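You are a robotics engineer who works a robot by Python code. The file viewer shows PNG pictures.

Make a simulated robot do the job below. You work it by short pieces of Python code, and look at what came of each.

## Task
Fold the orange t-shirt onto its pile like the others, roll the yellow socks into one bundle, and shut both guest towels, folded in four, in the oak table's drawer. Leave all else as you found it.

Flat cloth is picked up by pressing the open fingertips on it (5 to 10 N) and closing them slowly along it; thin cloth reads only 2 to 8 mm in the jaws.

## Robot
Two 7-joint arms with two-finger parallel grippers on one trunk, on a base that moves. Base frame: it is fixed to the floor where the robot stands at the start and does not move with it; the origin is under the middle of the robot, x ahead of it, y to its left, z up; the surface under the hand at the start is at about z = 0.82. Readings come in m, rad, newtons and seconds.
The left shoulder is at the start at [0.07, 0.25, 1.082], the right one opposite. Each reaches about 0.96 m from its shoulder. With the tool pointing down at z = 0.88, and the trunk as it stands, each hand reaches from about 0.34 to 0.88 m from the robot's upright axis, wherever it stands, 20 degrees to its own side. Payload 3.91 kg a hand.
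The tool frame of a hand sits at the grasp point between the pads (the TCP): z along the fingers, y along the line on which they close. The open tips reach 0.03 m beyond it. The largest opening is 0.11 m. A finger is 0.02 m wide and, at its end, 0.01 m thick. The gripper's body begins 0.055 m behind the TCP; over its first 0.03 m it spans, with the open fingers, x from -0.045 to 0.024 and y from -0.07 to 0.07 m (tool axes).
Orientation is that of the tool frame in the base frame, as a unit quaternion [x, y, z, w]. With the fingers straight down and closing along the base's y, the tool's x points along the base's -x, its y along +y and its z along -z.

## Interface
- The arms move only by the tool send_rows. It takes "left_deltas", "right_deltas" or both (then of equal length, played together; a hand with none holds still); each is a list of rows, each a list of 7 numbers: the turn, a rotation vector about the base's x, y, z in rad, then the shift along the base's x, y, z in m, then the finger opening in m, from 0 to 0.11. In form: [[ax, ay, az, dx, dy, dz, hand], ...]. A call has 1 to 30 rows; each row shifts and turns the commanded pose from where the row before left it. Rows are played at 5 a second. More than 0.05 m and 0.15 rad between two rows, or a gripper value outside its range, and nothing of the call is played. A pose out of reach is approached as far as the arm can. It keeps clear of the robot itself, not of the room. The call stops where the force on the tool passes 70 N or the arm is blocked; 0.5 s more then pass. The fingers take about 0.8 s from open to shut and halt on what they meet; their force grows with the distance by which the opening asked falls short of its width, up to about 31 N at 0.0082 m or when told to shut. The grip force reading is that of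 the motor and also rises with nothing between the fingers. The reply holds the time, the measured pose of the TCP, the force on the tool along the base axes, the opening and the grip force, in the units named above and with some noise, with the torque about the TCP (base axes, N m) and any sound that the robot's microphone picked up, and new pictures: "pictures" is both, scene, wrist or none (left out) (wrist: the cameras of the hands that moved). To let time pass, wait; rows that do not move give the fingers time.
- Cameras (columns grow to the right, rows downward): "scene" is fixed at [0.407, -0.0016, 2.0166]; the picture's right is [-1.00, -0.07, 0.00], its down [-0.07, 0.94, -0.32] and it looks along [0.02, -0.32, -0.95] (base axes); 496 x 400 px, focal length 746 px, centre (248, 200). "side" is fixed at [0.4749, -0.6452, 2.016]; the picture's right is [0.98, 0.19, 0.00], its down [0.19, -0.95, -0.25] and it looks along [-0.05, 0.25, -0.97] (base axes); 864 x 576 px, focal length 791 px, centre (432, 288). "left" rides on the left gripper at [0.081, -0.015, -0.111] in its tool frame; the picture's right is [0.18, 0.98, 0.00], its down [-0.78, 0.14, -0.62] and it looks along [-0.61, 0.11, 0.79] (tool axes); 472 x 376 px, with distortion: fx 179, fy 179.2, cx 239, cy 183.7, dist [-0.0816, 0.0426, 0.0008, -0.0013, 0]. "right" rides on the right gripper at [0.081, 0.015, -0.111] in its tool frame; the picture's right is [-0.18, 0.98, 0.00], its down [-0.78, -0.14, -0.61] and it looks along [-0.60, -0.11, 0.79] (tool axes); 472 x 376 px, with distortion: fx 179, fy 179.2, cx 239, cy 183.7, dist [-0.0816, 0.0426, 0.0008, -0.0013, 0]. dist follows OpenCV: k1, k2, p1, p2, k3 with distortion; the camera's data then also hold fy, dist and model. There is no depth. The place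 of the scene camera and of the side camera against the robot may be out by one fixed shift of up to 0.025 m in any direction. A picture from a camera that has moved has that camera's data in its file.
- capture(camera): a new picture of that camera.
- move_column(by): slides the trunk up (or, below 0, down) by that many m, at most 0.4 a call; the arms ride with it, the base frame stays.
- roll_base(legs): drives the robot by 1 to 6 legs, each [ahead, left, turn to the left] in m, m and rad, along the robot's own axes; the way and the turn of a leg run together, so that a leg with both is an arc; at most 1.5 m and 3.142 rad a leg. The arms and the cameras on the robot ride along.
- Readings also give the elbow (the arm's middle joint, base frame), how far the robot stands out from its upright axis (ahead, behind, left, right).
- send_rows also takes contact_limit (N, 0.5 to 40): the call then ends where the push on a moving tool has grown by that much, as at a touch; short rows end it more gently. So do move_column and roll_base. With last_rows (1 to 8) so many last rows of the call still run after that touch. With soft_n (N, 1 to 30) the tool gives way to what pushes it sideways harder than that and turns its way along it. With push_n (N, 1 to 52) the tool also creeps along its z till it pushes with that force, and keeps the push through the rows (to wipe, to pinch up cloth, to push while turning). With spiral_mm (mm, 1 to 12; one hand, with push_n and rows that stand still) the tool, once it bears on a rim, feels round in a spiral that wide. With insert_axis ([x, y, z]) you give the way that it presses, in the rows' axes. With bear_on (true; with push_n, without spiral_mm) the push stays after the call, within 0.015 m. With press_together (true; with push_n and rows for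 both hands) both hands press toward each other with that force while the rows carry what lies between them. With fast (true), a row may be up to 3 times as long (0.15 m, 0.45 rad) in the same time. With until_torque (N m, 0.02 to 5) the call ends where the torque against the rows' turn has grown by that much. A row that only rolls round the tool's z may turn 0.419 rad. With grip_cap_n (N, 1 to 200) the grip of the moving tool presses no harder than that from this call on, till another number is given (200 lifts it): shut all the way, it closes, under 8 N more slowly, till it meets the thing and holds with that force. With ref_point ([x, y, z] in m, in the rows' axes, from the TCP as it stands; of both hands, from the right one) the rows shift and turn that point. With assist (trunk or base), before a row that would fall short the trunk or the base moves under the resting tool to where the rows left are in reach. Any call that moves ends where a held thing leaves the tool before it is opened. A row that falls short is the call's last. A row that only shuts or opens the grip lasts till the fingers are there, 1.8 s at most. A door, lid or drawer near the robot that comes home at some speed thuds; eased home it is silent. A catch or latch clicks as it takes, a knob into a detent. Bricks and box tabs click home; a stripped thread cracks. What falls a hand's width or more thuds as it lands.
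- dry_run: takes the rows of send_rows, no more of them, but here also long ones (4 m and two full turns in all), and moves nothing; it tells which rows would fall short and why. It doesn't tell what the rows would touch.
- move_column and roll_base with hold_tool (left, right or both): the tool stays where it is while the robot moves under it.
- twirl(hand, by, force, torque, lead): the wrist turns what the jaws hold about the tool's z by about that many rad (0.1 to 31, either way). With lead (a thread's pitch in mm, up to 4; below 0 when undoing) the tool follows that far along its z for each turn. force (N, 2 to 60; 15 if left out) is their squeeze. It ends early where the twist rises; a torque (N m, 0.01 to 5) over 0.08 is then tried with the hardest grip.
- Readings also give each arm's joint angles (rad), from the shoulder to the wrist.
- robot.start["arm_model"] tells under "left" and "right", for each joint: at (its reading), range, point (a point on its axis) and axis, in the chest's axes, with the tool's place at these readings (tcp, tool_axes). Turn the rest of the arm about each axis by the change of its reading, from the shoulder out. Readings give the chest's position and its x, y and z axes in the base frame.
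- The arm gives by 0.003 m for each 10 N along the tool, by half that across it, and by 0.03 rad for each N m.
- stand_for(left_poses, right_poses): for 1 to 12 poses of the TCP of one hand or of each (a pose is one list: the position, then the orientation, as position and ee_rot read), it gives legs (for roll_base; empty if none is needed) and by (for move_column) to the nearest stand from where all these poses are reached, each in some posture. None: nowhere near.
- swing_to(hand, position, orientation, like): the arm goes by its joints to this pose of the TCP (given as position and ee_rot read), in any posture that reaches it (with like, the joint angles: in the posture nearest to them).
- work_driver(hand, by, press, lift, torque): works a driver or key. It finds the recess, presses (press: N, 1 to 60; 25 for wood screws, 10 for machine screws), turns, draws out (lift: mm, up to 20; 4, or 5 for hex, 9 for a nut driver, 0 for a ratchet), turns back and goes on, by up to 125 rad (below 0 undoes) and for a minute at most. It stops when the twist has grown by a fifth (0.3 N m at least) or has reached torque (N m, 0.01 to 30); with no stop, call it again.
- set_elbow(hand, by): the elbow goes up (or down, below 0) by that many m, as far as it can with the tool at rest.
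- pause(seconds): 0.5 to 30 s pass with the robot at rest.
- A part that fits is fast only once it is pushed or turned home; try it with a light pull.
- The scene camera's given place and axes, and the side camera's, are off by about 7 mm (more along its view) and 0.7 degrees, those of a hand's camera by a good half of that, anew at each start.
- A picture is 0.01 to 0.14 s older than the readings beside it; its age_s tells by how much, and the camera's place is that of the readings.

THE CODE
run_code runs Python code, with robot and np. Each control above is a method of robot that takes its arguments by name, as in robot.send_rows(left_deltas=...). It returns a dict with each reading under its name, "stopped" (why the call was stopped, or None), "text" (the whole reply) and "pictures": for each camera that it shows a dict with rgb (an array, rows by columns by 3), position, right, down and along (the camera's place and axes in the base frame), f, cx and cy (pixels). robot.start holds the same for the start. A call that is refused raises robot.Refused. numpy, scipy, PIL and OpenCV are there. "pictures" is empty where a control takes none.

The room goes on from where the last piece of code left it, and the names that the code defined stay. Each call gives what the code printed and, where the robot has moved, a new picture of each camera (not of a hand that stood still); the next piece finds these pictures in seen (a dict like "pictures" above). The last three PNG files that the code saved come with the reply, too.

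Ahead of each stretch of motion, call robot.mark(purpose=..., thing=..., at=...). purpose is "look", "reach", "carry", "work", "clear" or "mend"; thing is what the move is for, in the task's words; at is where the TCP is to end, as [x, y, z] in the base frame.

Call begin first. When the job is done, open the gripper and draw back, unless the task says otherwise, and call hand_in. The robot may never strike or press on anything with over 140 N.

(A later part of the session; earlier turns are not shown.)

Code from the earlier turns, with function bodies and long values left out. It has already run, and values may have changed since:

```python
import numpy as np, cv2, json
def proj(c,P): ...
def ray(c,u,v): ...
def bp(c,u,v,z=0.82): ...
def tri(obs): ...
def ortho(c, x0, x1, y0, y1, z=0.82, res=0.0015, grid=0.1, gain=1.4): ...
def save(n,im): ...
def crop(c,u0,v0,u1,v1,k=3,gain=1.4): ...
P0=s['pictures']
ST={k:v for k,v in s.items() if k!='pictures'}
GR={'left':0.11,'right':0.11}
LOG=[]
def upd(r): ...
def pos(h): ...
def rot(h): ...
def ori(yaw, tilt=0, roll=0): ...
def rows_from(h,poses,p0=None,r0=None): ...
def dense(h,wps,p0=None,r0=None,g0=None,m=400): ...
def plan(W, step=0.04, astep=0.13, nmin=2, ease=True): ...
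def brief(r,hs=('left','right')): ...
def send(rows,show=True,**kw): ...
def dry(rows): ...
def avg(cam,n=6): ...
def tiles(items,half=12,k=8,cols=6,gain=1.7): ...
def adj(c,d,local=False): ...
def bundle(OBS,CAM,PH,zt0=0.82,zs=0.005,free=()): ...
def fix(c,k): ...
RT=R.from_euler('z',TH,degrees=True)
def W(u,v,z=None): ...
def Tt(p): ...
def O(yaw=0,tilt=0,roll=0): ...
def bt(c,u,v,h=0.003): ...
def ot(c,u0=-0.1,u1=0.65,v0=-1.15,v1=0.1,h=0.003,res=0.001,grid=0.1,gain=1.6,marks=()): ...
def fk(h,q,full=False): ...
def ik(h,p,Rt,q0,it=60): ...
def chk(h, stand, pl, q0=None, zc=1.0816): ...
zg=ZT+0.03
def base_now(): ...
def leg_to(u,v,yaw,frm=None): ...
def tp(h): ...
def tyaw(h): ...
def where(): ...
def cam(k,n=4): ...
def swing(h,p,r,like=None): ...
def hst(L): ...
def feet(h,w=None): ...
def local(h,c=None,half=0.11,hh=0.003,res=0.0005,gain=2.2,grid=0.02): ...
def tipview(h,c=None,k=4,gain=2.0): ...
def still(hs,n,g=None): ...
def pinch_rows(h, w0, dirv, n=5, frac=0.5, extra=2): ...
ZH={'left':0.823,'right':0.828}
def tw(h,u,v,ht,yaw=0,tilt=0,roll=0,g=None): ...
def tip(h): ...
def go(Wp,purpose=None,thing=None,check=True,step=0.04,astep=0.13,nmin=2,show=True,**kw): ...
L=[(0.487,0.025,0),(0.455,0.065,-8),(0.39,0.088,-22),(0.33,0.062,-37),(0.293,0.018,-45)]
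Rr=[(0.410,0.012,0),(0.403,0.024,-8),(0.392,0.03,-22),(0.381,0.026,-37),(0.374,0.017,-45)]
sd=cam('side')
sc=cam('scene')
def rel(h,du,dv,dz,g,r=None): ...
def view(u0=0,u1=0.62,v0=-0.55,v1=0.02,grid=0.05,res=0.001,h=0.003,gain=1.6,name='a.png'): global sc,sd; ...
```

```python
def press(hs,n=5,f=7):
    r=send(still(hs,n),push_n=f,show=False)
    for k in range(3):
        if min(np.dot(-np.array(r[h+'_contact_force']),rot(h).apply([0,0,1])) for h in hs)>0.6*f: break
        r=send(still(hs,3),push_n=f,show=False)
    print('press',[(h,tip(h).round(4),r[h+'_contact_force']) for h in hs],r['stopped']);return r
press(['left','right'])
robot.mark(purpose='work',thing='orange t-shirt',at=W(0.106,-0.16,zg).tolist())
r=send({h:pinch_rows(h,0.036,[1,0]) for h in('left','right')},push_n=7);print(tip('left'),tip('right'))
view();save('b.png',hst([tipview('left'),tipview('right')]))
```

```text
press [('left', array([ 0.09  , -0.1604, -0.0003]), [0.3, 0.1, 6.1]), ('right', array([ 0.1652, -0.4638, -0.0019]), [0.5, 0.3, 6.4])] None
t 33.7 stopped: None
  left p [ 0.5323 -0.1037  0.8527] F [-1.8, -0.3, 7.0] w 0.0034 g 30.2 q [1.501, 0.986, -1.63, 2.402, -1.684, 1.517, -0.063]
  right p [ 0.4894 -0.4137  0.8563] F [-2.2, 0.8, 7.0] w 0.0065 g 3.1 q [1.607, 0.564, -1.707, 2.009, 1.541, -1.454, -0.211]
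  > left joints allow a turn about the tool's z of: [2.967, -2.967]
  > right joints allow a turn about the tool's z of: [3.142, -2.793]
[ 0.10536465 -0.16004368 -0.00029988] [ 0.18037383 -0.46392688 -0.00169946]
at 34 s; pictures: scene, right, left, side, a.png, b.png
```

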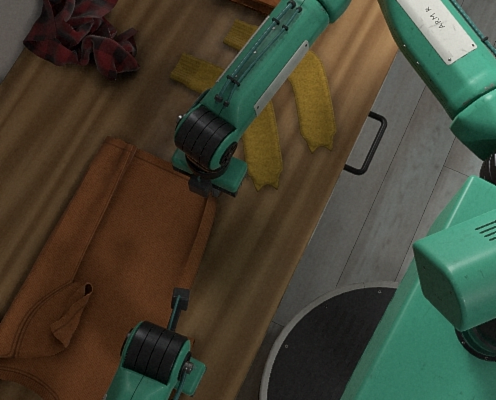

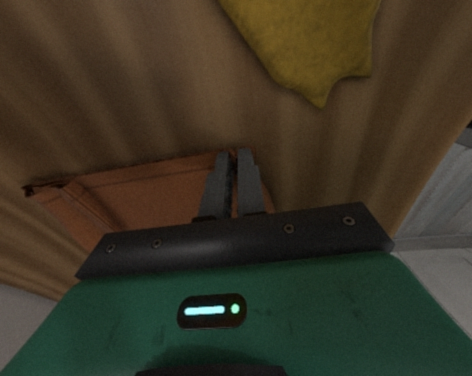

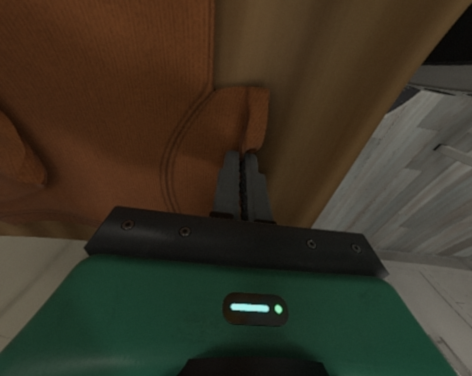

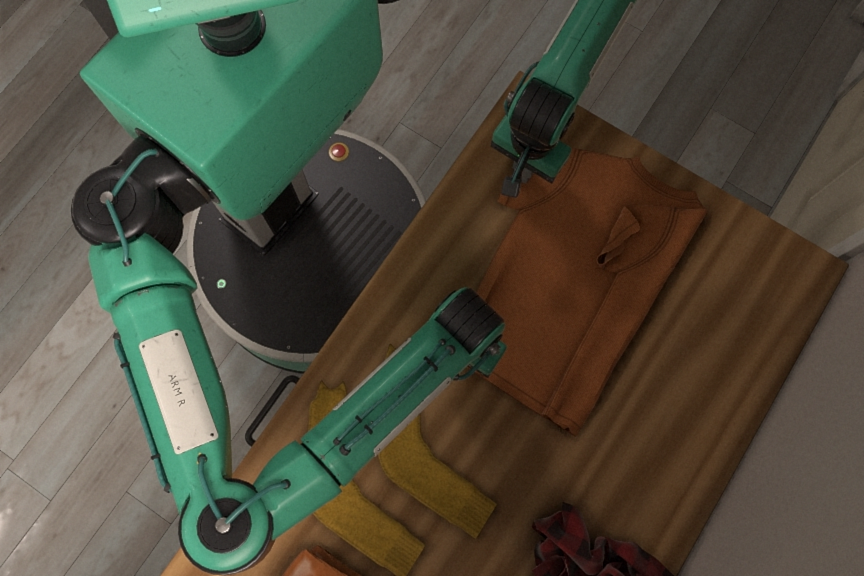

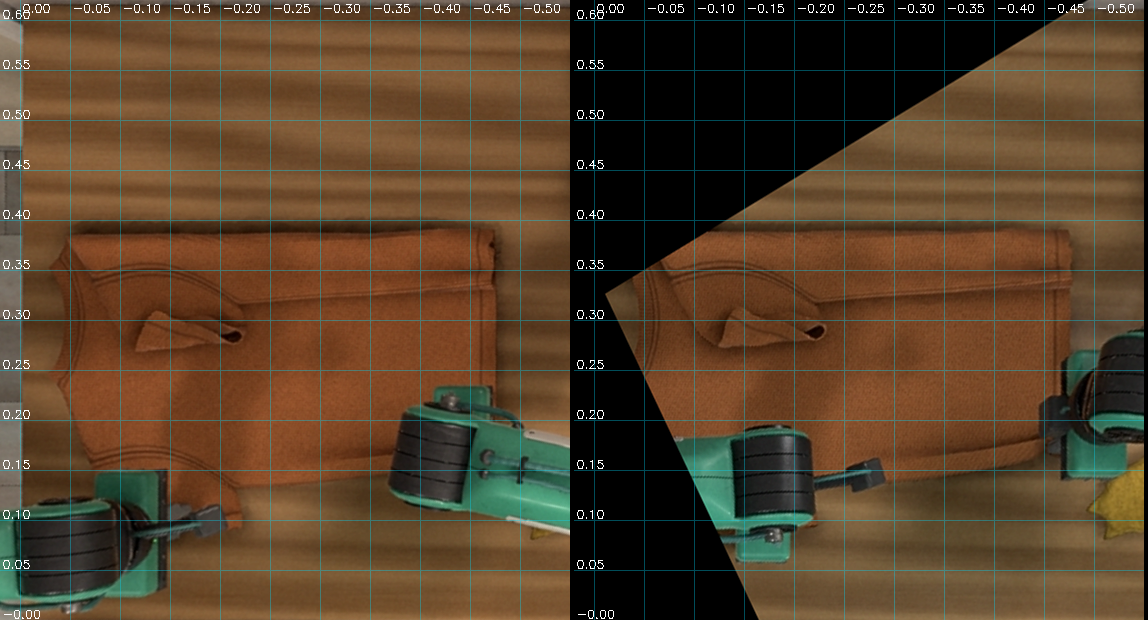

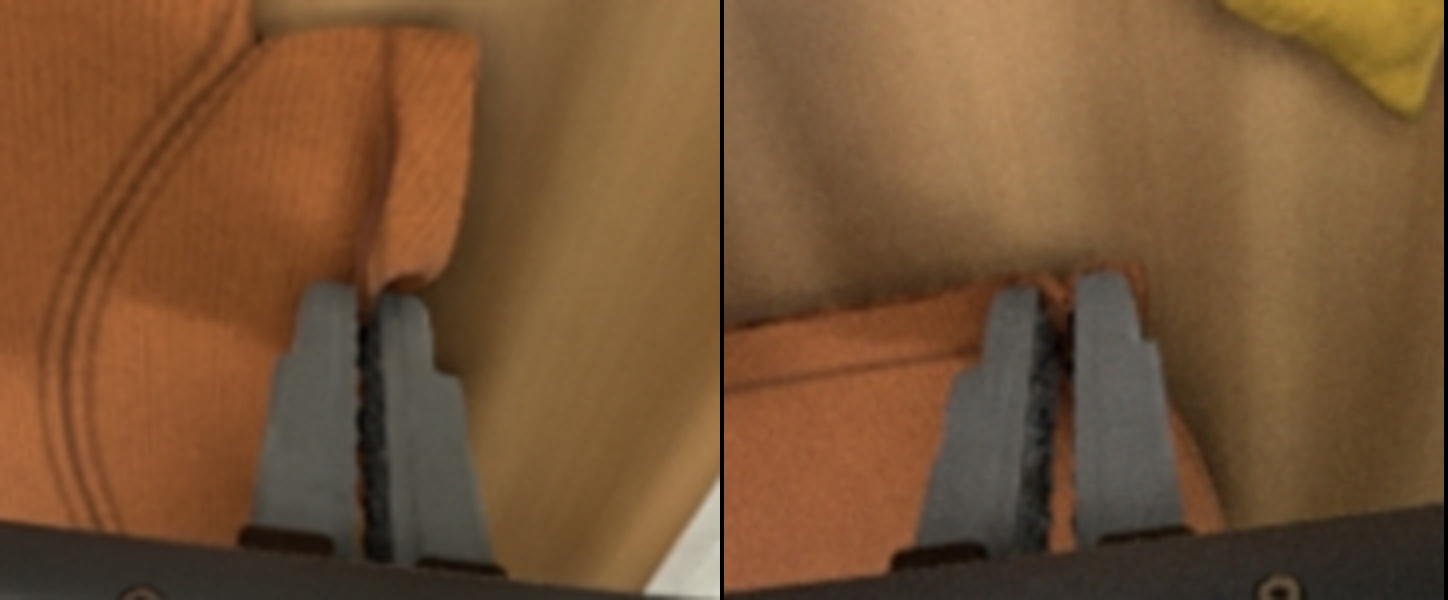

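```python
def refresh():
    r=robot.capture(camera='left');
    if 'left_position' in r: upd(r)
    return r
r=refresh();print(r['text'][:700])
if not(ST['right_grasp_force']>15):
    r=upd(robot.pause(seconds=0.5));brief(r)
if ST['right_grasp_force']>15 and ST['right_width']>0.0015:
    L=[(0.112,0.027,0),(0.148,0.07,8),(0.215,0.094,20),(0.278,0.07,33),(0.316,0.029,40)]
    Rr=[(0.182,0.014,0),(0.195,0.028,8),(0.216,0.037,20),(0.240,0.031,33),(0.254,0.018,40)]
    r=go({'left':[tw('left',u,-0.16,h,90,0,ro) for u,h,ro in L],'right':[tw('right',u,-0.464,h,90,0,ro) for u,h,ro in Rr]},'work','orange t-shirt',step=0.025,astep=0.09)
    print(tip('left'),tip('right'));view()
```

```text
taken
t 34.2 stopped: None
  left p [ 0.5323 -0.1037  0.8527] F [-1.2, -0.6, 5.7] w 0.0034 g 30.8 q [1.501, 0.986, -1.628, 2.402, -1.684, 1.517, -0.063]
  right p [ 0.4894 -0.4137  0.8563] F [-2.3, 0.6, 7.0] w 0.0065 g 3.5 q [1.607, 0.564, -1.707, 2.009, 1.541, -1.454, -0.211]
at 34 s; pictures: scene, side
```

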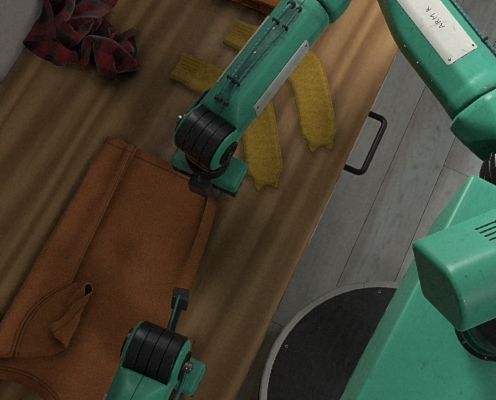

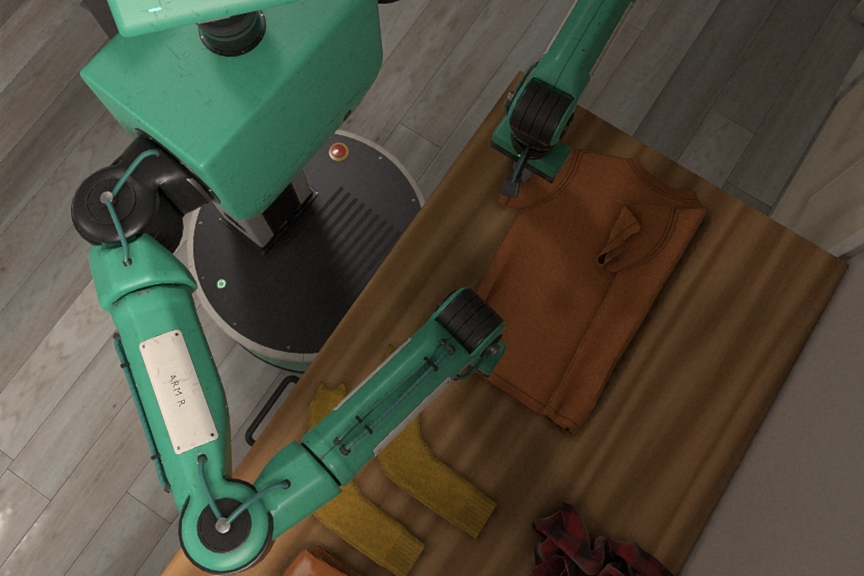

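```python
print(LOG[-2][-600:])
r=send(still(['right'],2,0.0))
```

```text
[-2.18, 0.76, 7.17]
right_moment: [-0.02, 0.01, -0.01]
right_width: 0.0065
right_grasp_force: 3.1
right_joint angles: [1.607, 0.564, -1.707, 2.009, 1.541, -1.454, -0.211]
right_elbow: [0.2629, -0.7039, 1.0919]
left joints allow a turn about the tool's z of: [2.967, -2.967]
right joints allow a turn about the tool's z of: [3.142, -2.793]
trunk travel left (down, up): [-0.518, 0.422]
robot x, y, heading: [0.0926, -0.1164, -0.47]
stands out: [0.54, 0.29, 0.64, 0.52]
chest position: [0.0961, -0.1165, 1.082]
chest axes: [[0.8903, -0.4554, -0.0024], [0.4554, 0.8903, -0.0003], [0.0023, -0.0008, 1.0]]
t 34.7 stopped: None
  right p [ 0.4894 -0.4137  0.8563] F [-2.4, 0.7, 7.2] w 0.0065 g 3.2 q [1.607, 0.564, -1.707, 2.009, 1.541, -1.454, -0.211]
  > right joints allow a turn about the tool's z of: [3.142, -2.793]
at 35 s; pictures: scene, side
```

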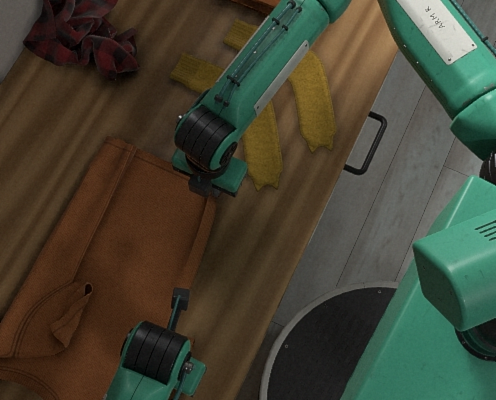

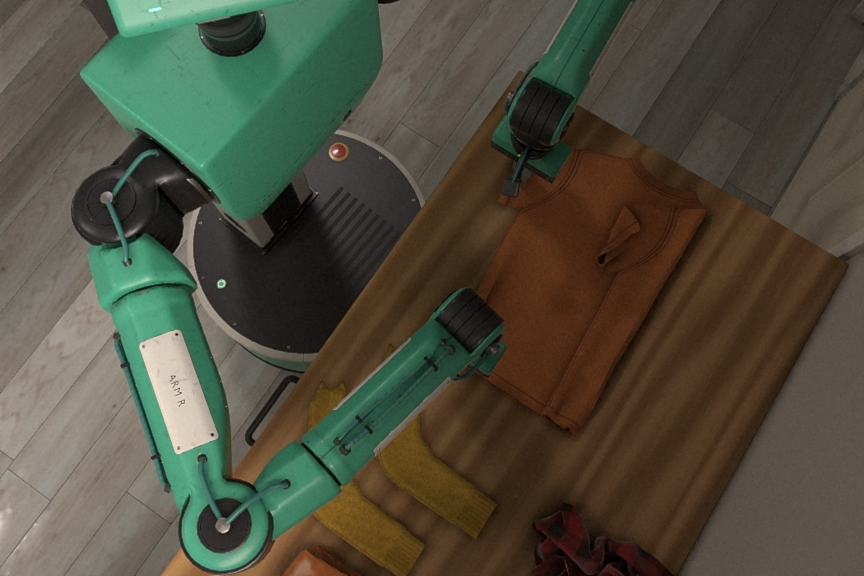

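```python
robot.mark(purpose='mend',thing='orange t-shirt',at=pos('right').tolist())
r=send({'right':[[0,0,0,0,0,0,0.004],[0,0,0,0,0,0,0.0],[0,0,0,0,0,0,0.0]]})
```

```text
t 36.1 stopped: None
  right p [ 0.4897 -0.4138  0.8569] F [0.1, 0.8, 1.8] w 0.0034 g 31.2 q [1.607, 0.564, -1.705, 2.009, 1.545, -1.456, -0.213]
  > right joints allow a turn about the tool's z of: [3.142, -2.793]
at 36 s; pictures: scene, side
```

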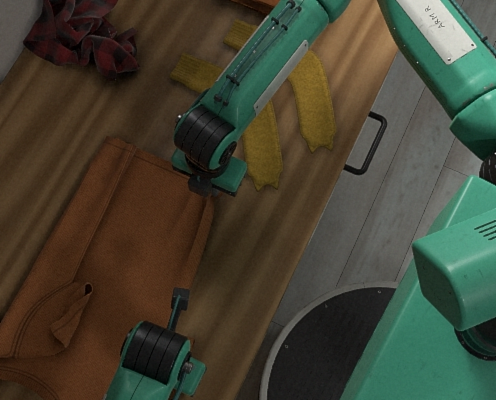

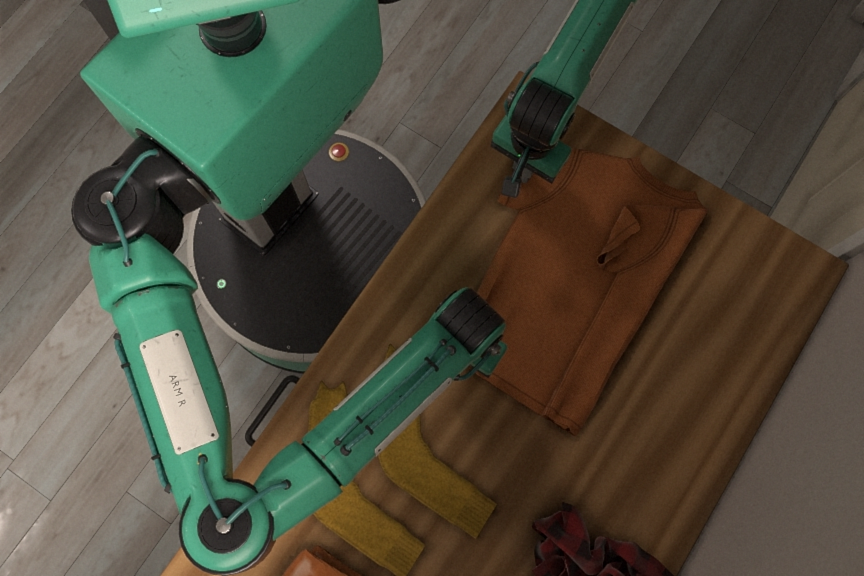

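```python
L=[(0.112,0.029,0),(0.148,0.072,8),(0.215,0.096,20),(0.278,0.072,33),(0.316,0.031,40)]
Rr=[(0.182,0.014,0),(0.195,0.028,8),(0.216,0.037,20),(0.240,0.031,33),(0.254,0.017,40)]
r=go({'left':[tw('left',u,-0.16,h,90,0,ro) for u,h,ro in L],'right':[tw('right',u,-0.464,h,90,0,ro) for u,h,ro in Rr]},'work','orange t-shirt',step=0.025,astep=0.09)
print(tip('left'),tip('right'));view()
```

```text
t 39.9 stopped: None
  left p [ 0.7468 -0.1895  0.8745] F [0.2, -0.4, 0.6] w 0.0034 g 30.1 q [1.646, 0.529, -1.878, 1.175, -0.955, 1.876, -0.84]
  right p [ 0.5767 -0.4487  0.8641] F [-0.6, 0.7, 0.1] w 0.0034 g 30.6 q [1.555, 0.286, -1.735, 1.203, 2.131, -1.876, -0.71]
  > left joints allow a turn about the tool's z of: [2.094, -4.014]
  > right joints allow a turn about the tool's z of: [4.014, -2.269]
[ 0.31721923 -0.16026521  0.02840968] [ 0.25505932 -0.46392214  0.01306605]
at 40 s; pictures: scene, right, left, side, a.png
```

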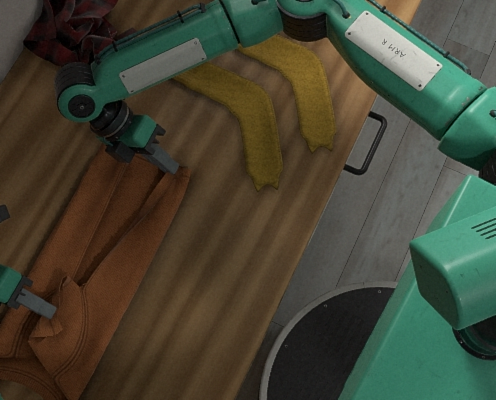

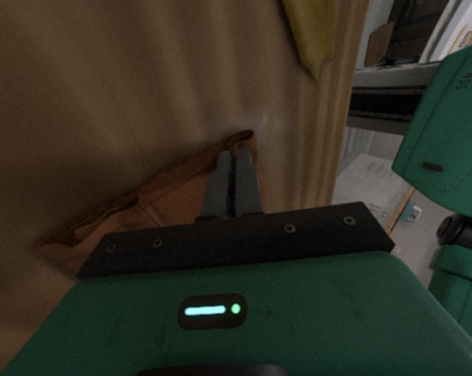

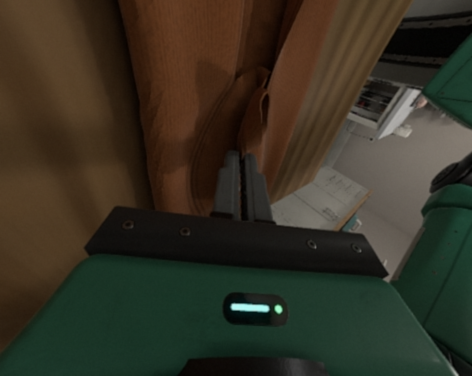

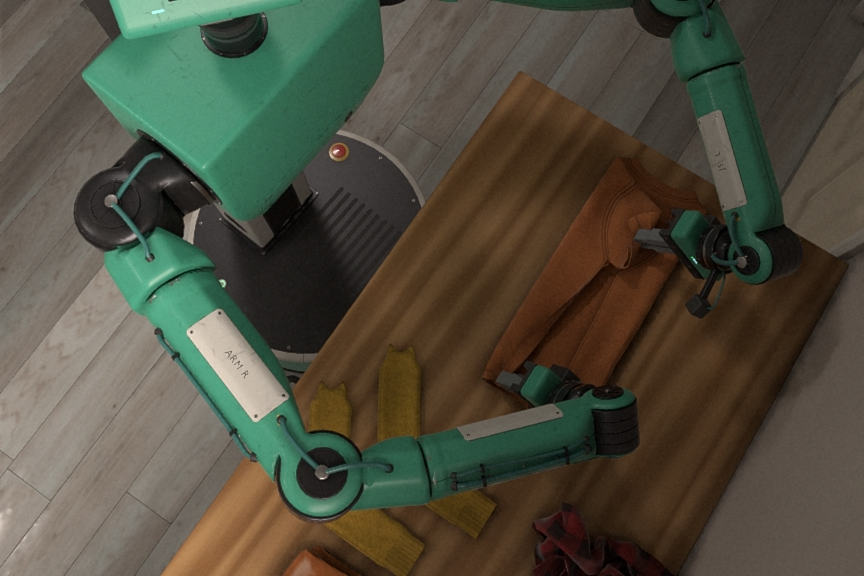

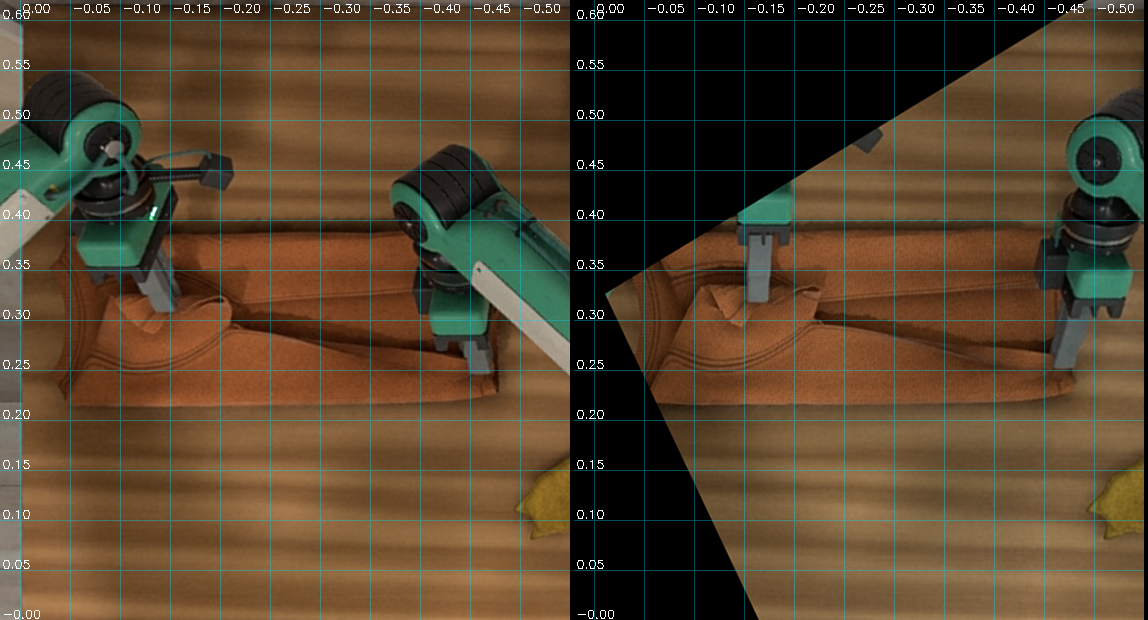

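```python
Wp={'left':[tw('left',0.317,-0.16,0.036,90,0,40,0.018),tw('left',0.355,-0.16,0.05,90,0,38,0.026),tw('left',0.378,-0.26,0.07,128,0,15,0.036),tw('left',0.375,-0.448,0.025,180,10,0,0.04)],
    'right':[tw('right',0.254,-0.464,0.021,90,0,40,0.018),tw('right',0.30,-0.464,0.038,90,0,38,0.026),tw('right',0.262,-0.46,0.06,50,3,8,0.036),tw('right',0.240,-0.448,0.025,0,10,0,0.04)]}
rows=plan(Wp,step=0.035,astep=0.14);dry(rows);print(np.round(np.array(rows['left'])[:6],3))
```

```text
16 rows: every row is in reach
[[-0.001 -0.    -0.     0.003 -0.001  0.012  0.019]
 [-0.009 -0.023 -0.     0.03  -0.011  0.009  0.025]
 [-0.004 -0.057  0.085  0.001 -0.011  0.006  0.027]
 [-0.003 -0.063  0.101 -0.002 -0.012  0.006  0.029]
 [-0.003 -0.063  0.101 -0.004 -0.013  0.005  0.03 ]
 [-0.003 -0.063  0.101 -0.005 -0.014  0.004  0.032]]
at 40 s; pictures: scene, side
```

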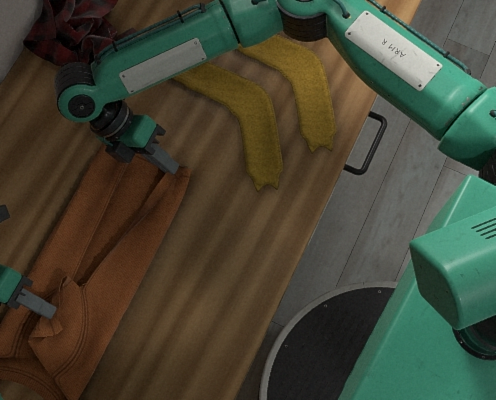

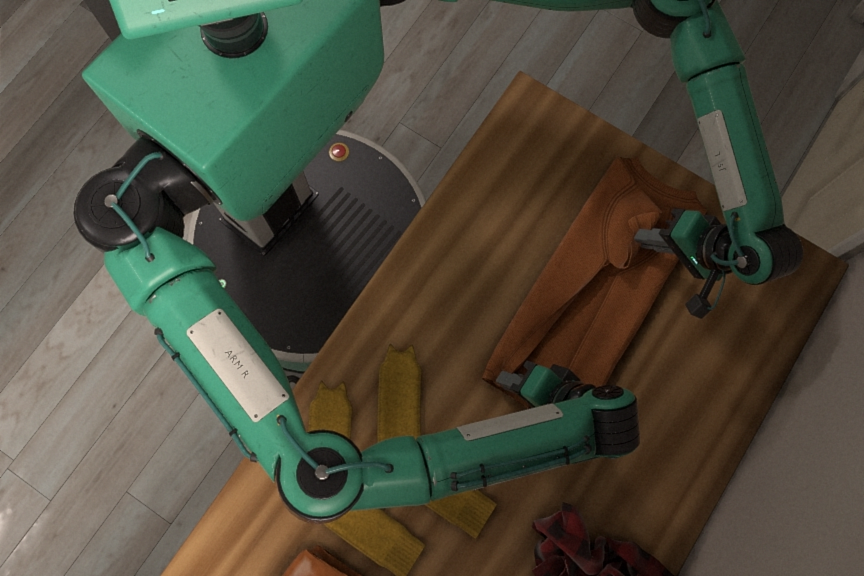

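```python
def release(dd,g=0.018):
    # dd: {hand: small shift in table axes} that keeps the lower finger off the cloth while opening
    r=send({h:[[0,0,0,*map(float,RT.apply(d)),g],[0,0,0,0,0,0,g]] for h,d in dd.items()},show=False)
    print('released',[(h,ST[h+'_width'],ST[h+'_grasp_force']) for h in dd])
    if any(ST[h+'_grasp_force']>6 for h in dd):
        r=upd(robot.pause(seconds=0.5));print([(h,ST[h+'_width'],ST[h+'_grasp_force']) for h in dd])
        assert all(ST[h+'_grasp_force']<6 for h in dd)
robot.mark(purpose='clear',thing='orange t-shirt',at=W(0.355,-0.16,0.9).tolist())
release({'left':[-0.003,0,0.005],'right':[-0.004,0,0.006]})
Wp={h:w[1:] for h,w in Wp.items()}
r=go(Wp,'reach','orange t-shirt',step=0.03,astep=0.14);where()
view();save('b.png',hst([local('left',hh=0.006),local('right',hh=0.006)]))
```

```text
released [('left', 0.0182, 0.1), ('right', 0.0175, 0.1)]
t 45.3 stopped: None
  left p [ 0.68   -0.4744  0.877 ] F [0.2, -0.1, 0.5] w 0.0395 g 0.0 q [1.782, -0.063, -2.096, 0.906, -0.915, 1.407, 0.902]
  right p [ 0.5459 -0.4193  0.8823] F [-0.3, -0.3, 0.0] w 0.038 g 0.0 q [1.941, 0.435, -2.033, 1.937, 1.604, -1.133, 1.363]
  > left joints allow a turn about the tool's z of: [3.84, -2.269]
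  > right joints allow a turn about the tool's z of: [1.571, -4.363]
base [-0.298 -0.334 -5.207] chest z 1.0822
  left uvz [ 0.3798 -0.4497  0.877 ] yaw -180 zaxis [-0.18  0.   -0.98] w 0.0395 elbow [ 0.18 -0.17  1.16]
  right uvz [ 0.2348 -0.4481  0.8823] yaw 0 zaxis [ 0.18  0.01 -0.98] w 0.038 elbow [ 0.08 -0.77  1.21]
at 45 s; pictures: scene, right, left, side, a.png, b.png
```

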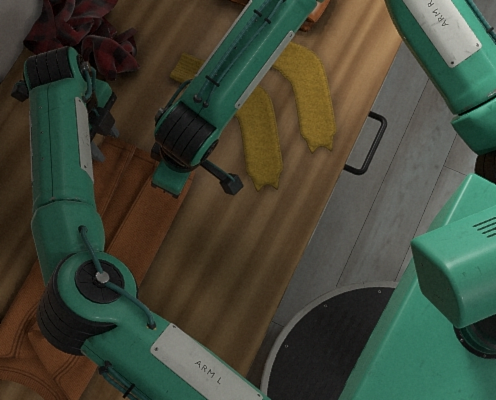

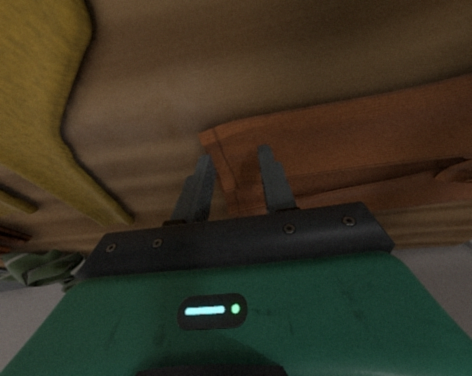

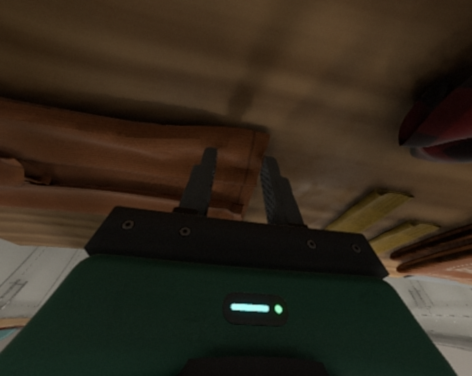

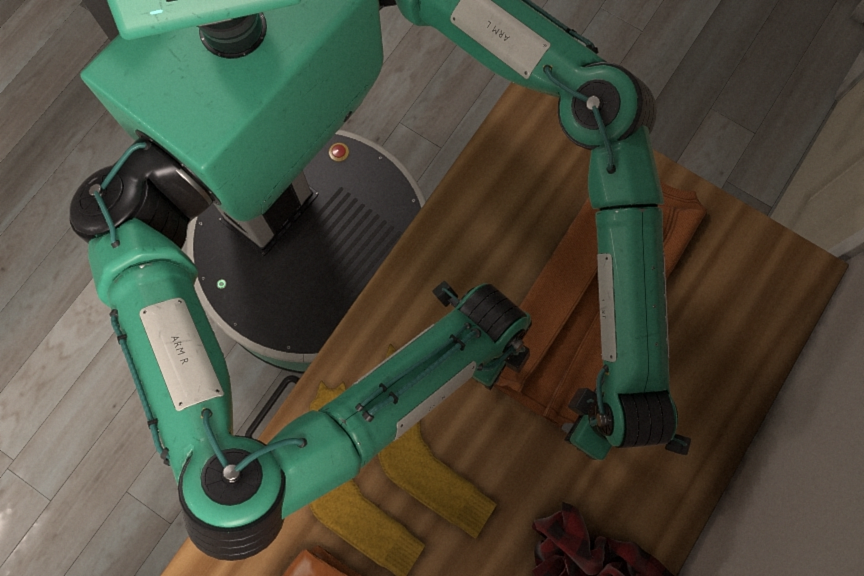

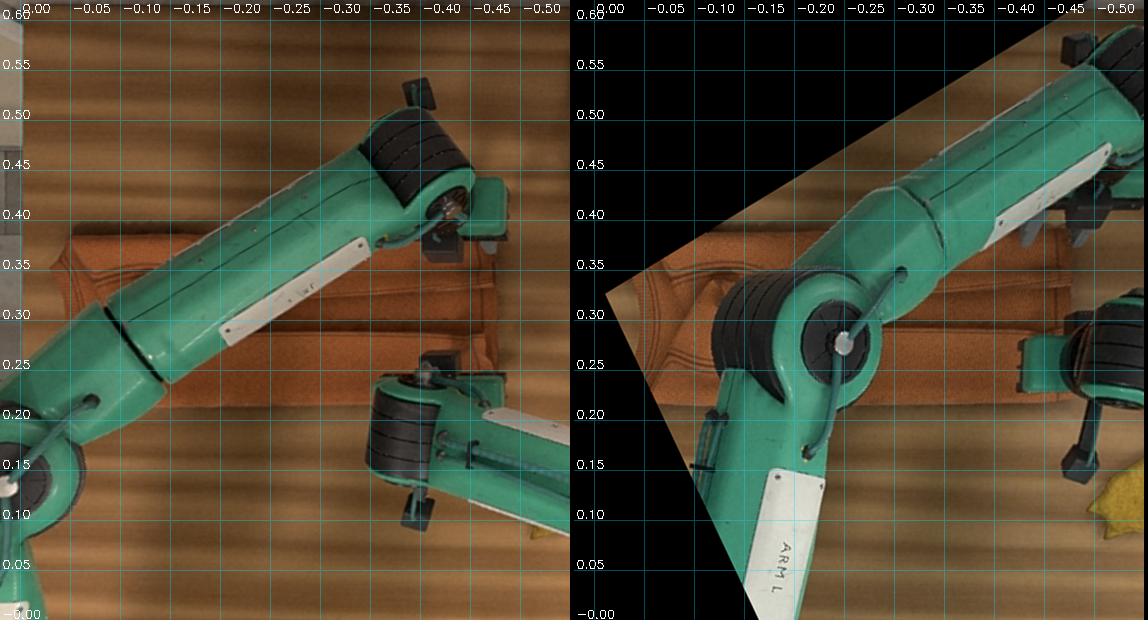

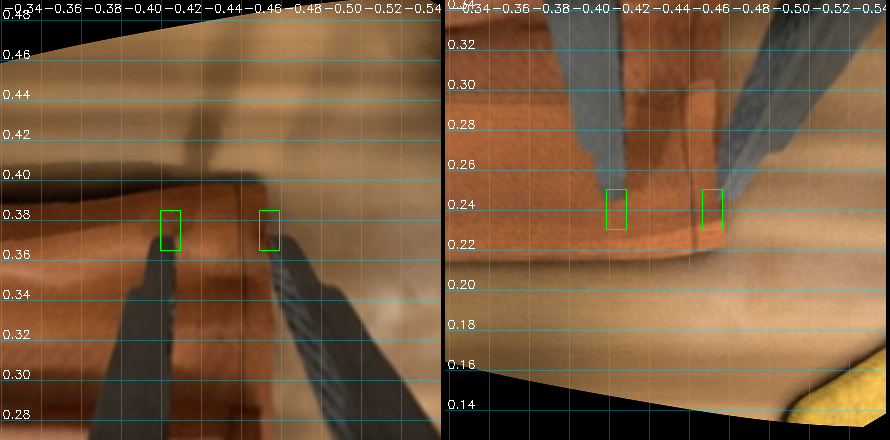

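```python
ZH={'left':0.823,'right':0.826}
def pinch_rows(h,w0,dirv,frac=0.5,wend=0.004):
    ws=list(np.linspace(w0,0.0135,max(2,int(round((w0-0.0135)/0.009))+1))[1:])+[0.0]
    out=[];wp=w0
    for w in ws:
        d=RT.apply(np.r_[dirv,0][:3])*frac*(wp-max(w,wend));wp=w
        out.append([0,0,0,*map(float,d),float(w)])
    return out+[[0,0,0,0,0,0,0.0]]*2
def pinch(dirs,thing,f=7,frac=0.5,wend=0.004):
    hs=list(dirs);press(hs,f=f)
    robot.mark(purpose='work',thing=thing,at=pos(hs[0]).tolist())
    w0=max(GR[h] for h in hs)
    r=send({h:pinch_rows(h,w0,dirs[h],frac,wend) for h in hs},push_n=f,show=False)
    print('pinch',r['stopped'],[(h,tip(h).round(4),ST[h+'_width'],ST[h+'_grasp_force'],ST[h+'_contact_force']) for h in hs])
    return r
go({'left':[tw('left',0.377,-0.444,0.009,180,4,0,0.04)],'right':[tw('right',0.237,-0.447,0.009,0,4,0,0.04)]},show=False)
pinch({'left':[0,1],'right':[0,1]},'orange t-shirt',wend=0.007)
save('b.png',hst([tipview('left'),tipview('right')]));view()
```

```text
press [('left', array([ 0.3767, -0.4422,  0.0033]), [0.8, -0.1, 5.5]), ('right', array([ 0.2372, -0.4463,  0.0032]), [-1.3, -1.2, 7.3])] None
pinch None [('left', array([ 0.3765, -0.4268,  0.004 ]), 0.0068, 22.5, [-1.4, -1.6, 7.2]), ('right', array([ 0.2375, -0.4303,  0.0035]), 0.0065, 9.9, [-1.6, -1.5, 6.2])]
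at 51 s; pictures: scene, right, left, side, b.png, a.png
```

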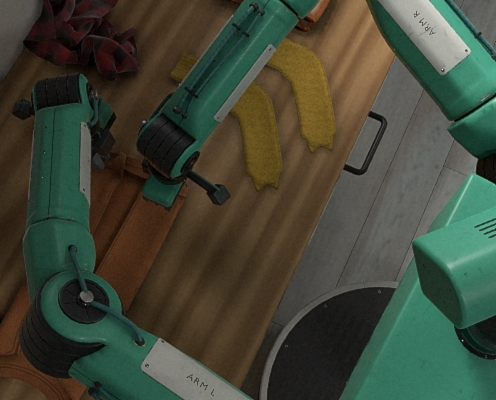

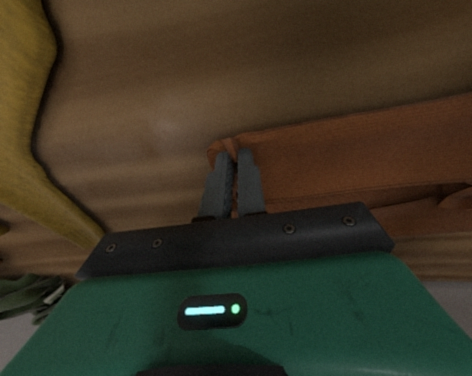

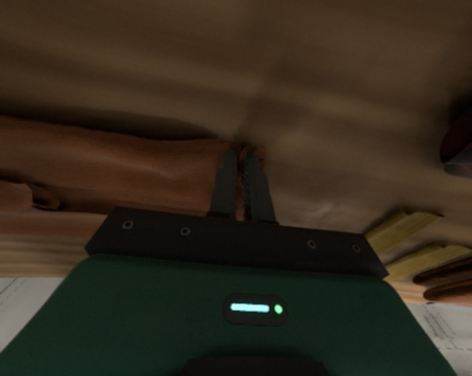

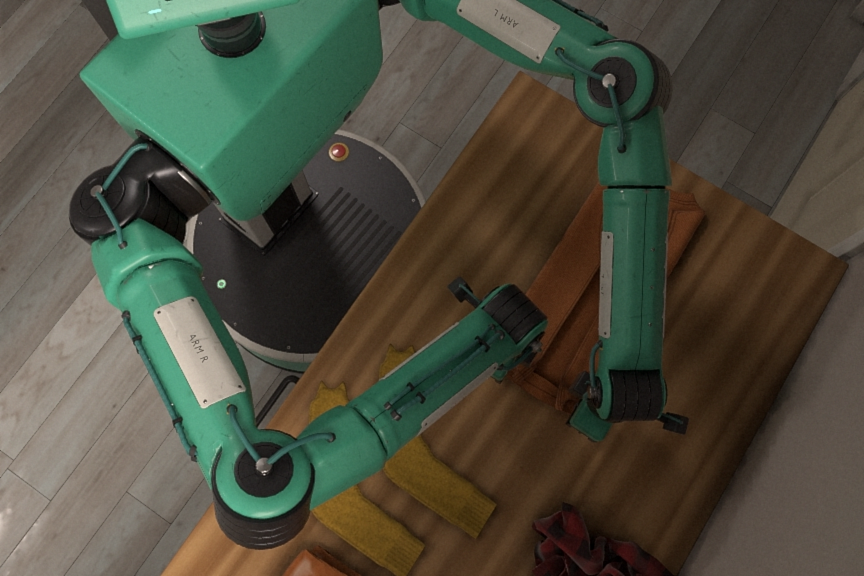

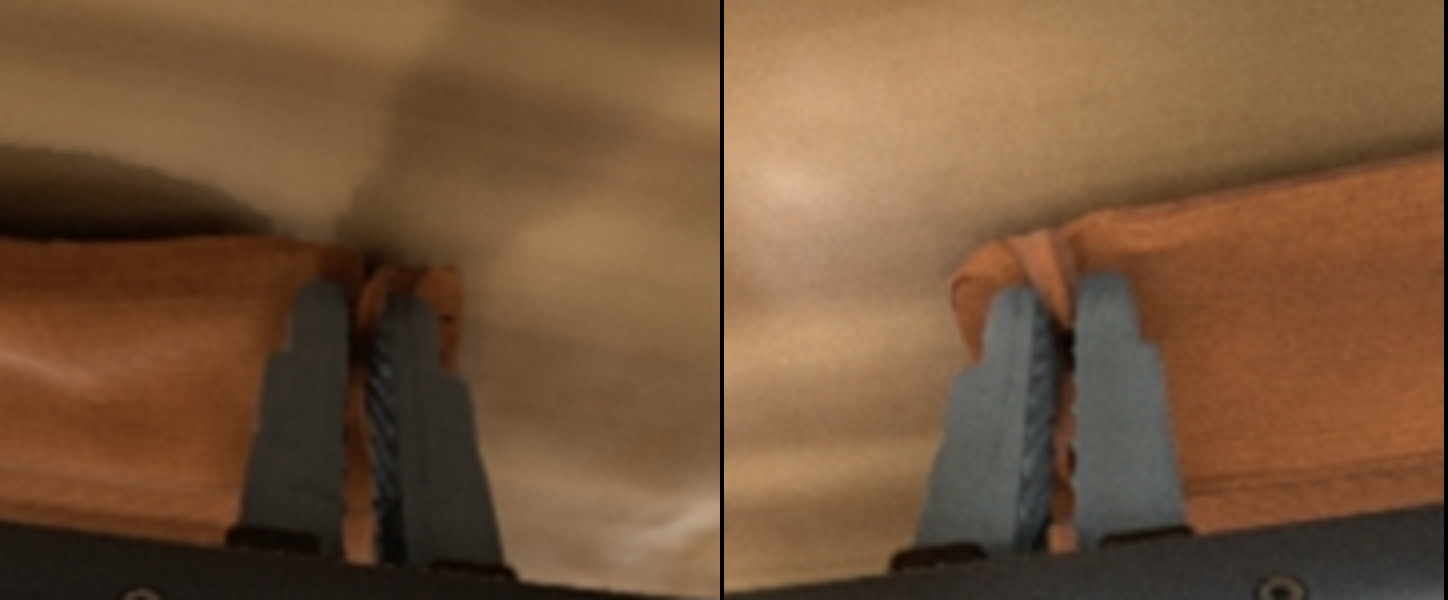

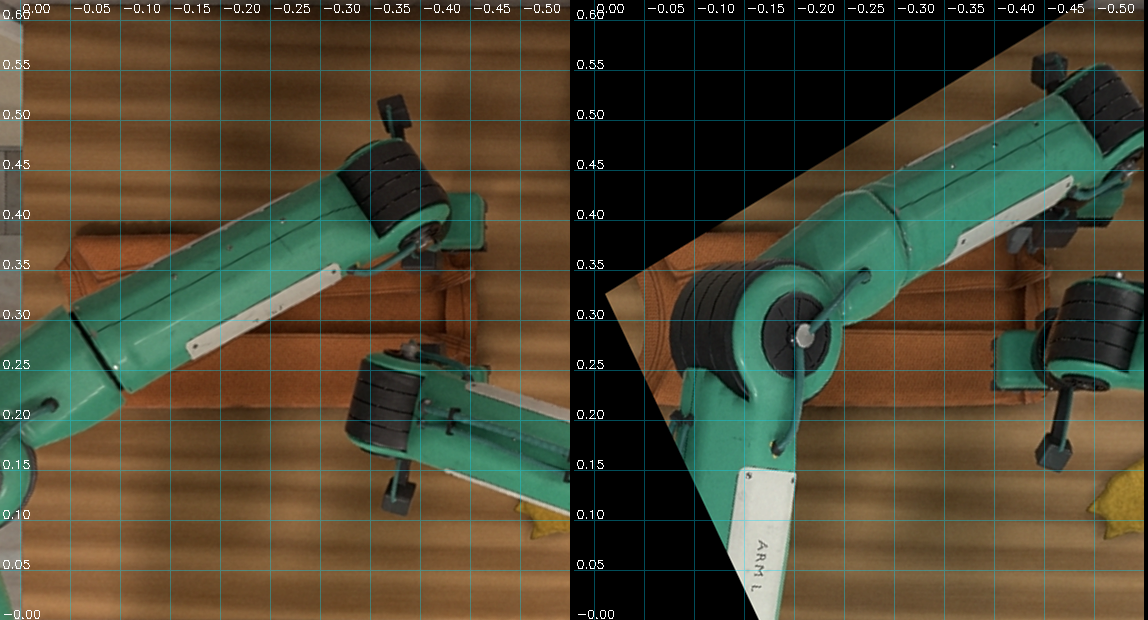

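```python
arc=[(-0.420,0.035,0,5),(-0.37,0.10,5,7),(-0.265,0.138,14,10),(-0.16,0.105,24,10),(-0.104,0.032,30,10)]
Wp={'left':[tw('left',0.374,v+0.001,h,180,t,ro) for v,h,ro,t in arc],'right':[tw('right',0.236,v-0.001,h,0,t+3,-ro) for v,h,ro,t in arc]}
rows=plan(Wp,step=0.03,astep=0.1);dry(rows);
```

```text
16 rows: right hand would fall short: row 13, 14, 15, 16 (row 13: joint 2, 6 at its end (1 is at the shoulder); short by 0.028 m and 0.035 rad; no clear posture reaches the last pose from here; it does with the base 0.0 m ahead and 0.1 to the left; with assist the robot looks for a place from which the rows are in reach)
at 51 s; pictures: scene, side
```

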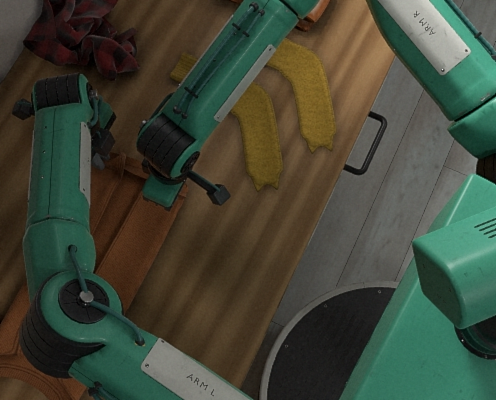

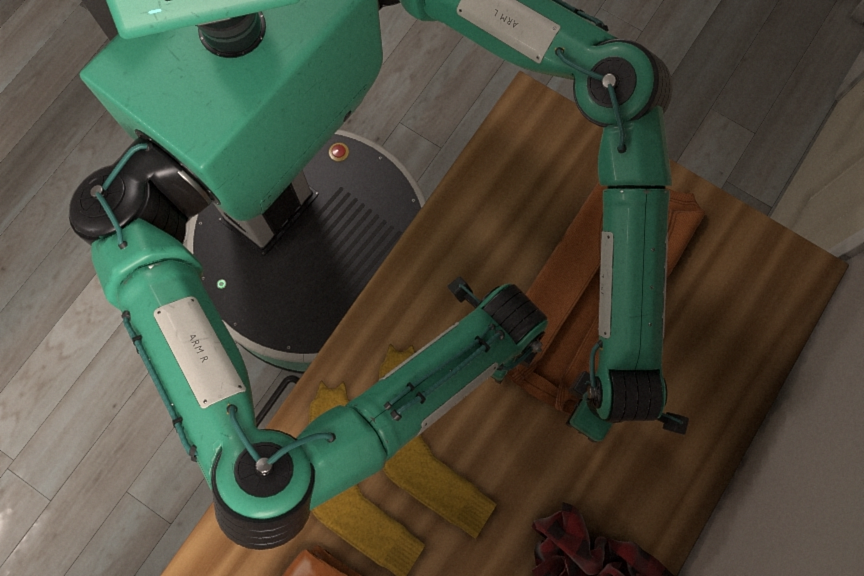

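```python
for ro_end in (22,16,10):
    arc=[(-0.420,0.035,0,5),(-0.37,0.10,0.15,7),(-0.265,0.138,0.45,10),(-0.16,0.105,0.8,10),(-0.104,0.032,1,10)]
    Wp={'left':[tw('left',0.374,v+0.001,h,180,t,ro*30) for v,h,ro,t in arc]+[tw('left',0.374,-0.065,0.05,180,10,30),tw('left',0.374,-0.075,0.01,180,5,0)],
        'right':[tw('right',0.236,v-0.001,h,0,t+3,-ro*ro_end) for v,h,ro,t in arc]+[tw('right',0.236,-0.07,0.05,0,13,-ro_end*0.7),tw('right',0.236,-0.075,0.01,0,6,0)]}
    rows=plan(Wp,step=0.03,astep=0.1);dry(rows);
```

```text
23 rows: right hand would fall short: row 14, 15, 16, 17 (row 14: joint 2 at its end (1 is at the shoulder); short by 0.034 m and 0.017 rad; no clear posture reaches the last pose from here; it does with the base 0.071 m ahead and 0.071 to the left; it does with the tool turned by [0.244, 0.105, 0.017] rad about the base axes; with assist the robot looks for a place from which the rows are in reach)
23 rows: right hand would fall short: row 15, 16, 17 (row 15: joint 2 at its end (1 is at the shoulder); short by 0.032 m and 0.017 rad; no clear posture reaches the last pose from here; it does with the base 0.071 m ahead and 0.071 to the left; it does with the tool turned by [0.244, 0.105, 0.017] rad about the base axes; with assist the robot looks for a place from which the rows are in reach)
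23 rows: right hand would fall short: row 16, 17 (row 16: joint 2 at its end (1 is at the shoulder); short by 0.024 m and 0.017 rad; no clear posture reaches the last pose from here; it does with the base 0.071 m ahead and 0.071 to the left; it does with the tool turned by [0.244, 0.105, 0.017] rad about the base axes; with assist the robot looks for a place from which the rows are in reach)
at 51 s; pictures: scene, side
```

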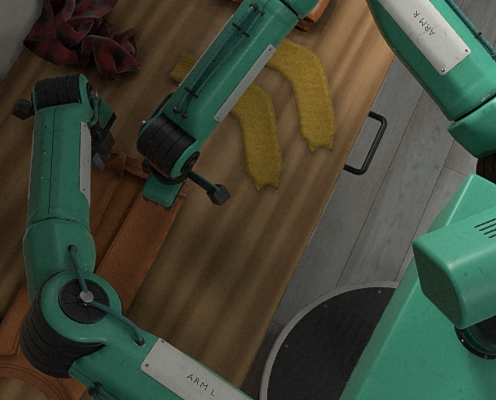

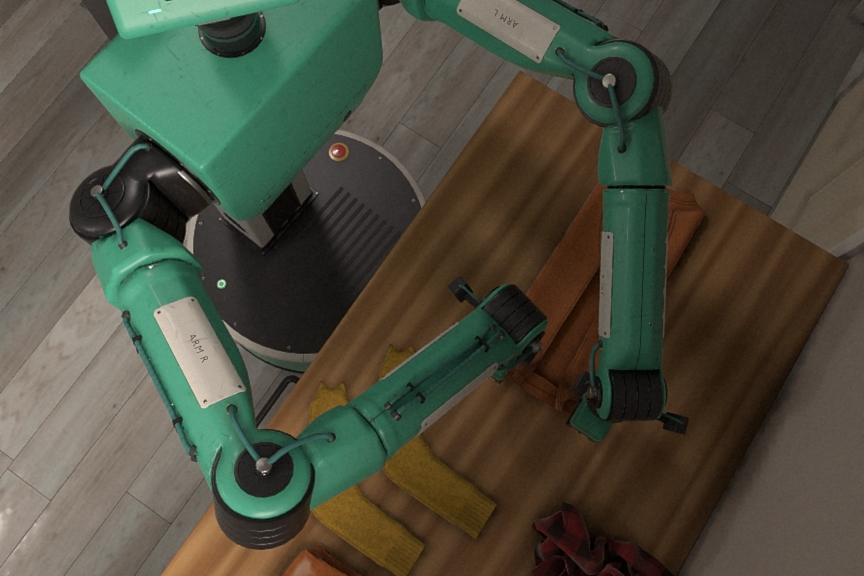

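```python
l0=fix(P0['left'],'left')
for uv in [(418,137),(429,119),(360,222),(450,172),(470,95),(255,175)]: print(uv,Tt(bp(l0,*uv,0.0)).round(2))
chk('left',(-0.298,-0.185,-5.2),[(0.38,-0.085,0.88,180,10,35),(0.376,-0.075,0.856,180,4,0)]);
chk('right',(-0.298,-0.185,-5.2),[(0.23,-0.085,0.88,0,12,-35),(0.23,-0.05,0.90,0,12,-30),(0.236,-0.075,0.856,0,4,0)]);
```

```text
(418, 137) [-0.2   1.12  0.  ]
(429, 119) [-0.29  1.05  0.  ]
(360, 222) [0.54 1.56 0.  ]
(450, 172) [-0.18  1.61  0.  ]
(470, 95) [-0.45  1.08  0.  ]
(255, 175) [0.63 0.39 0.  ]
l [ 3.8e-01 -8.5e-02  8.8e-01  1.8e+02  1.0e+01  3.5e+01] err 0.000 [ 1.53  0.69 -1.64  1.38 -1.01  1.18  0.7 ] elbow [0.13 0.27 1.07]
l [ 3.76e-01 -7.50e-02  8.56e-01  1.80e+02  4.00e+00  0.00e+00] err 0.000 [ 1.63  0.53 -1.77  1.4  -1.43  1.46  0.95] elbow [0.16 0.21 1.1 ]
r [  0.23   -0.085   0.88    0.     12.    -35.   ] err 0.000 [ 1.77 -0.34 -1.93  1.25  1.63 -1.82  1.49] elbow [ 0.12 -0.32  1.15]
r [  0.23  -0.05   0.9    0.    12.   -30.  ] err 0.000 [ 1.78 -0.38 -1.87  1.19  1.63 -1.79  1.46] elbow [ 0.12 -0.31  1.15]
r [ 0.236 -0.075  0.856  0.     4.     0.   ] err 0.000 [ 1.59 -0.05 -1.69  1.46  1.53 -1.44  1.42] elbow [ 0.15 -0.44  1.09]
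at 51 s; pictures: none, as the robot has not moved
```

```python
arc=[(-0.420,0.035,0,5),(-0.40,0.075,4,6),(-0.36,0.112,10,8)]
go({'left':[tw('left',0.374,v+0.001,h,180,t,ro) for v,h,ro,t in arc],'right':[tw('right',0.236,v-0.001,h,0,t+2,-ro) for v,h,ro,t in arc]},'work','orange t-shirt',step=0.03)
assert ST['left_width']>0.003 and ST['right_width']>0.003
b=base_now();r=upd(robot.roll_base(legs=[leg_to(b[0],b[1]+0.17,b[2])]));brief(r);where()
view()
```

```text
t 52.5 stopped: None
  left p [ 0.7143 -0.3827  0.9619] F [-0.1, -0.1, 0.3] w 0.0065 g 22.2 q [1.939, 0.276, -2.023, 1.253, -0.906, 1.312, 0.906]
  right p [ 0.5767 -0.3318  0.9641] F [-0.4, 0.1, -0.2] w 0.0065 g 9.5 q [2.046, 0.154, -1.915, 1.754, 1.798, -1.389, 1.424]
  > left joints allow a turn about the tool's z of: [4.014, -2.269]
  > right joints allow a turn about the tool's z of: [1.92, -4.363]
t 54.7 stopped: None
  left p [ 0.777  -0.2267  0.9611] F [0.1, 0.3, -0.1] w 0.0065 g 21.4 q [1.937, 0.276, -2.025, 1.253, -0.908, 1.312, 0.906]
  right p [ 0.6393 -0.1751  0.9633] F [-0.4, 0.1, -0.2] w 0.0065 g 8.9 q [2.044, 0.152, -1.915, 1.754, 1.796, -1.391, 1.424]
base [-0.298 -0.165 -5.379] chest z 1.0824
  left uvz [ 0.3782 -0.1837  0.9611] yaw 180 zaxis [-0.13 -0.17 -0.98] w 0.0065 elbow [0.17 0.13 1.21]
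  right uvz [ 0.2312 -0.1867  0.9633] yaw 0 zaxis [ 0.17 -0.17 -0.97] w 0.0065 elbow [ 0.1  -0.5   1.26]
at 59 s; pictures: scene, right, left, side, a.png
```

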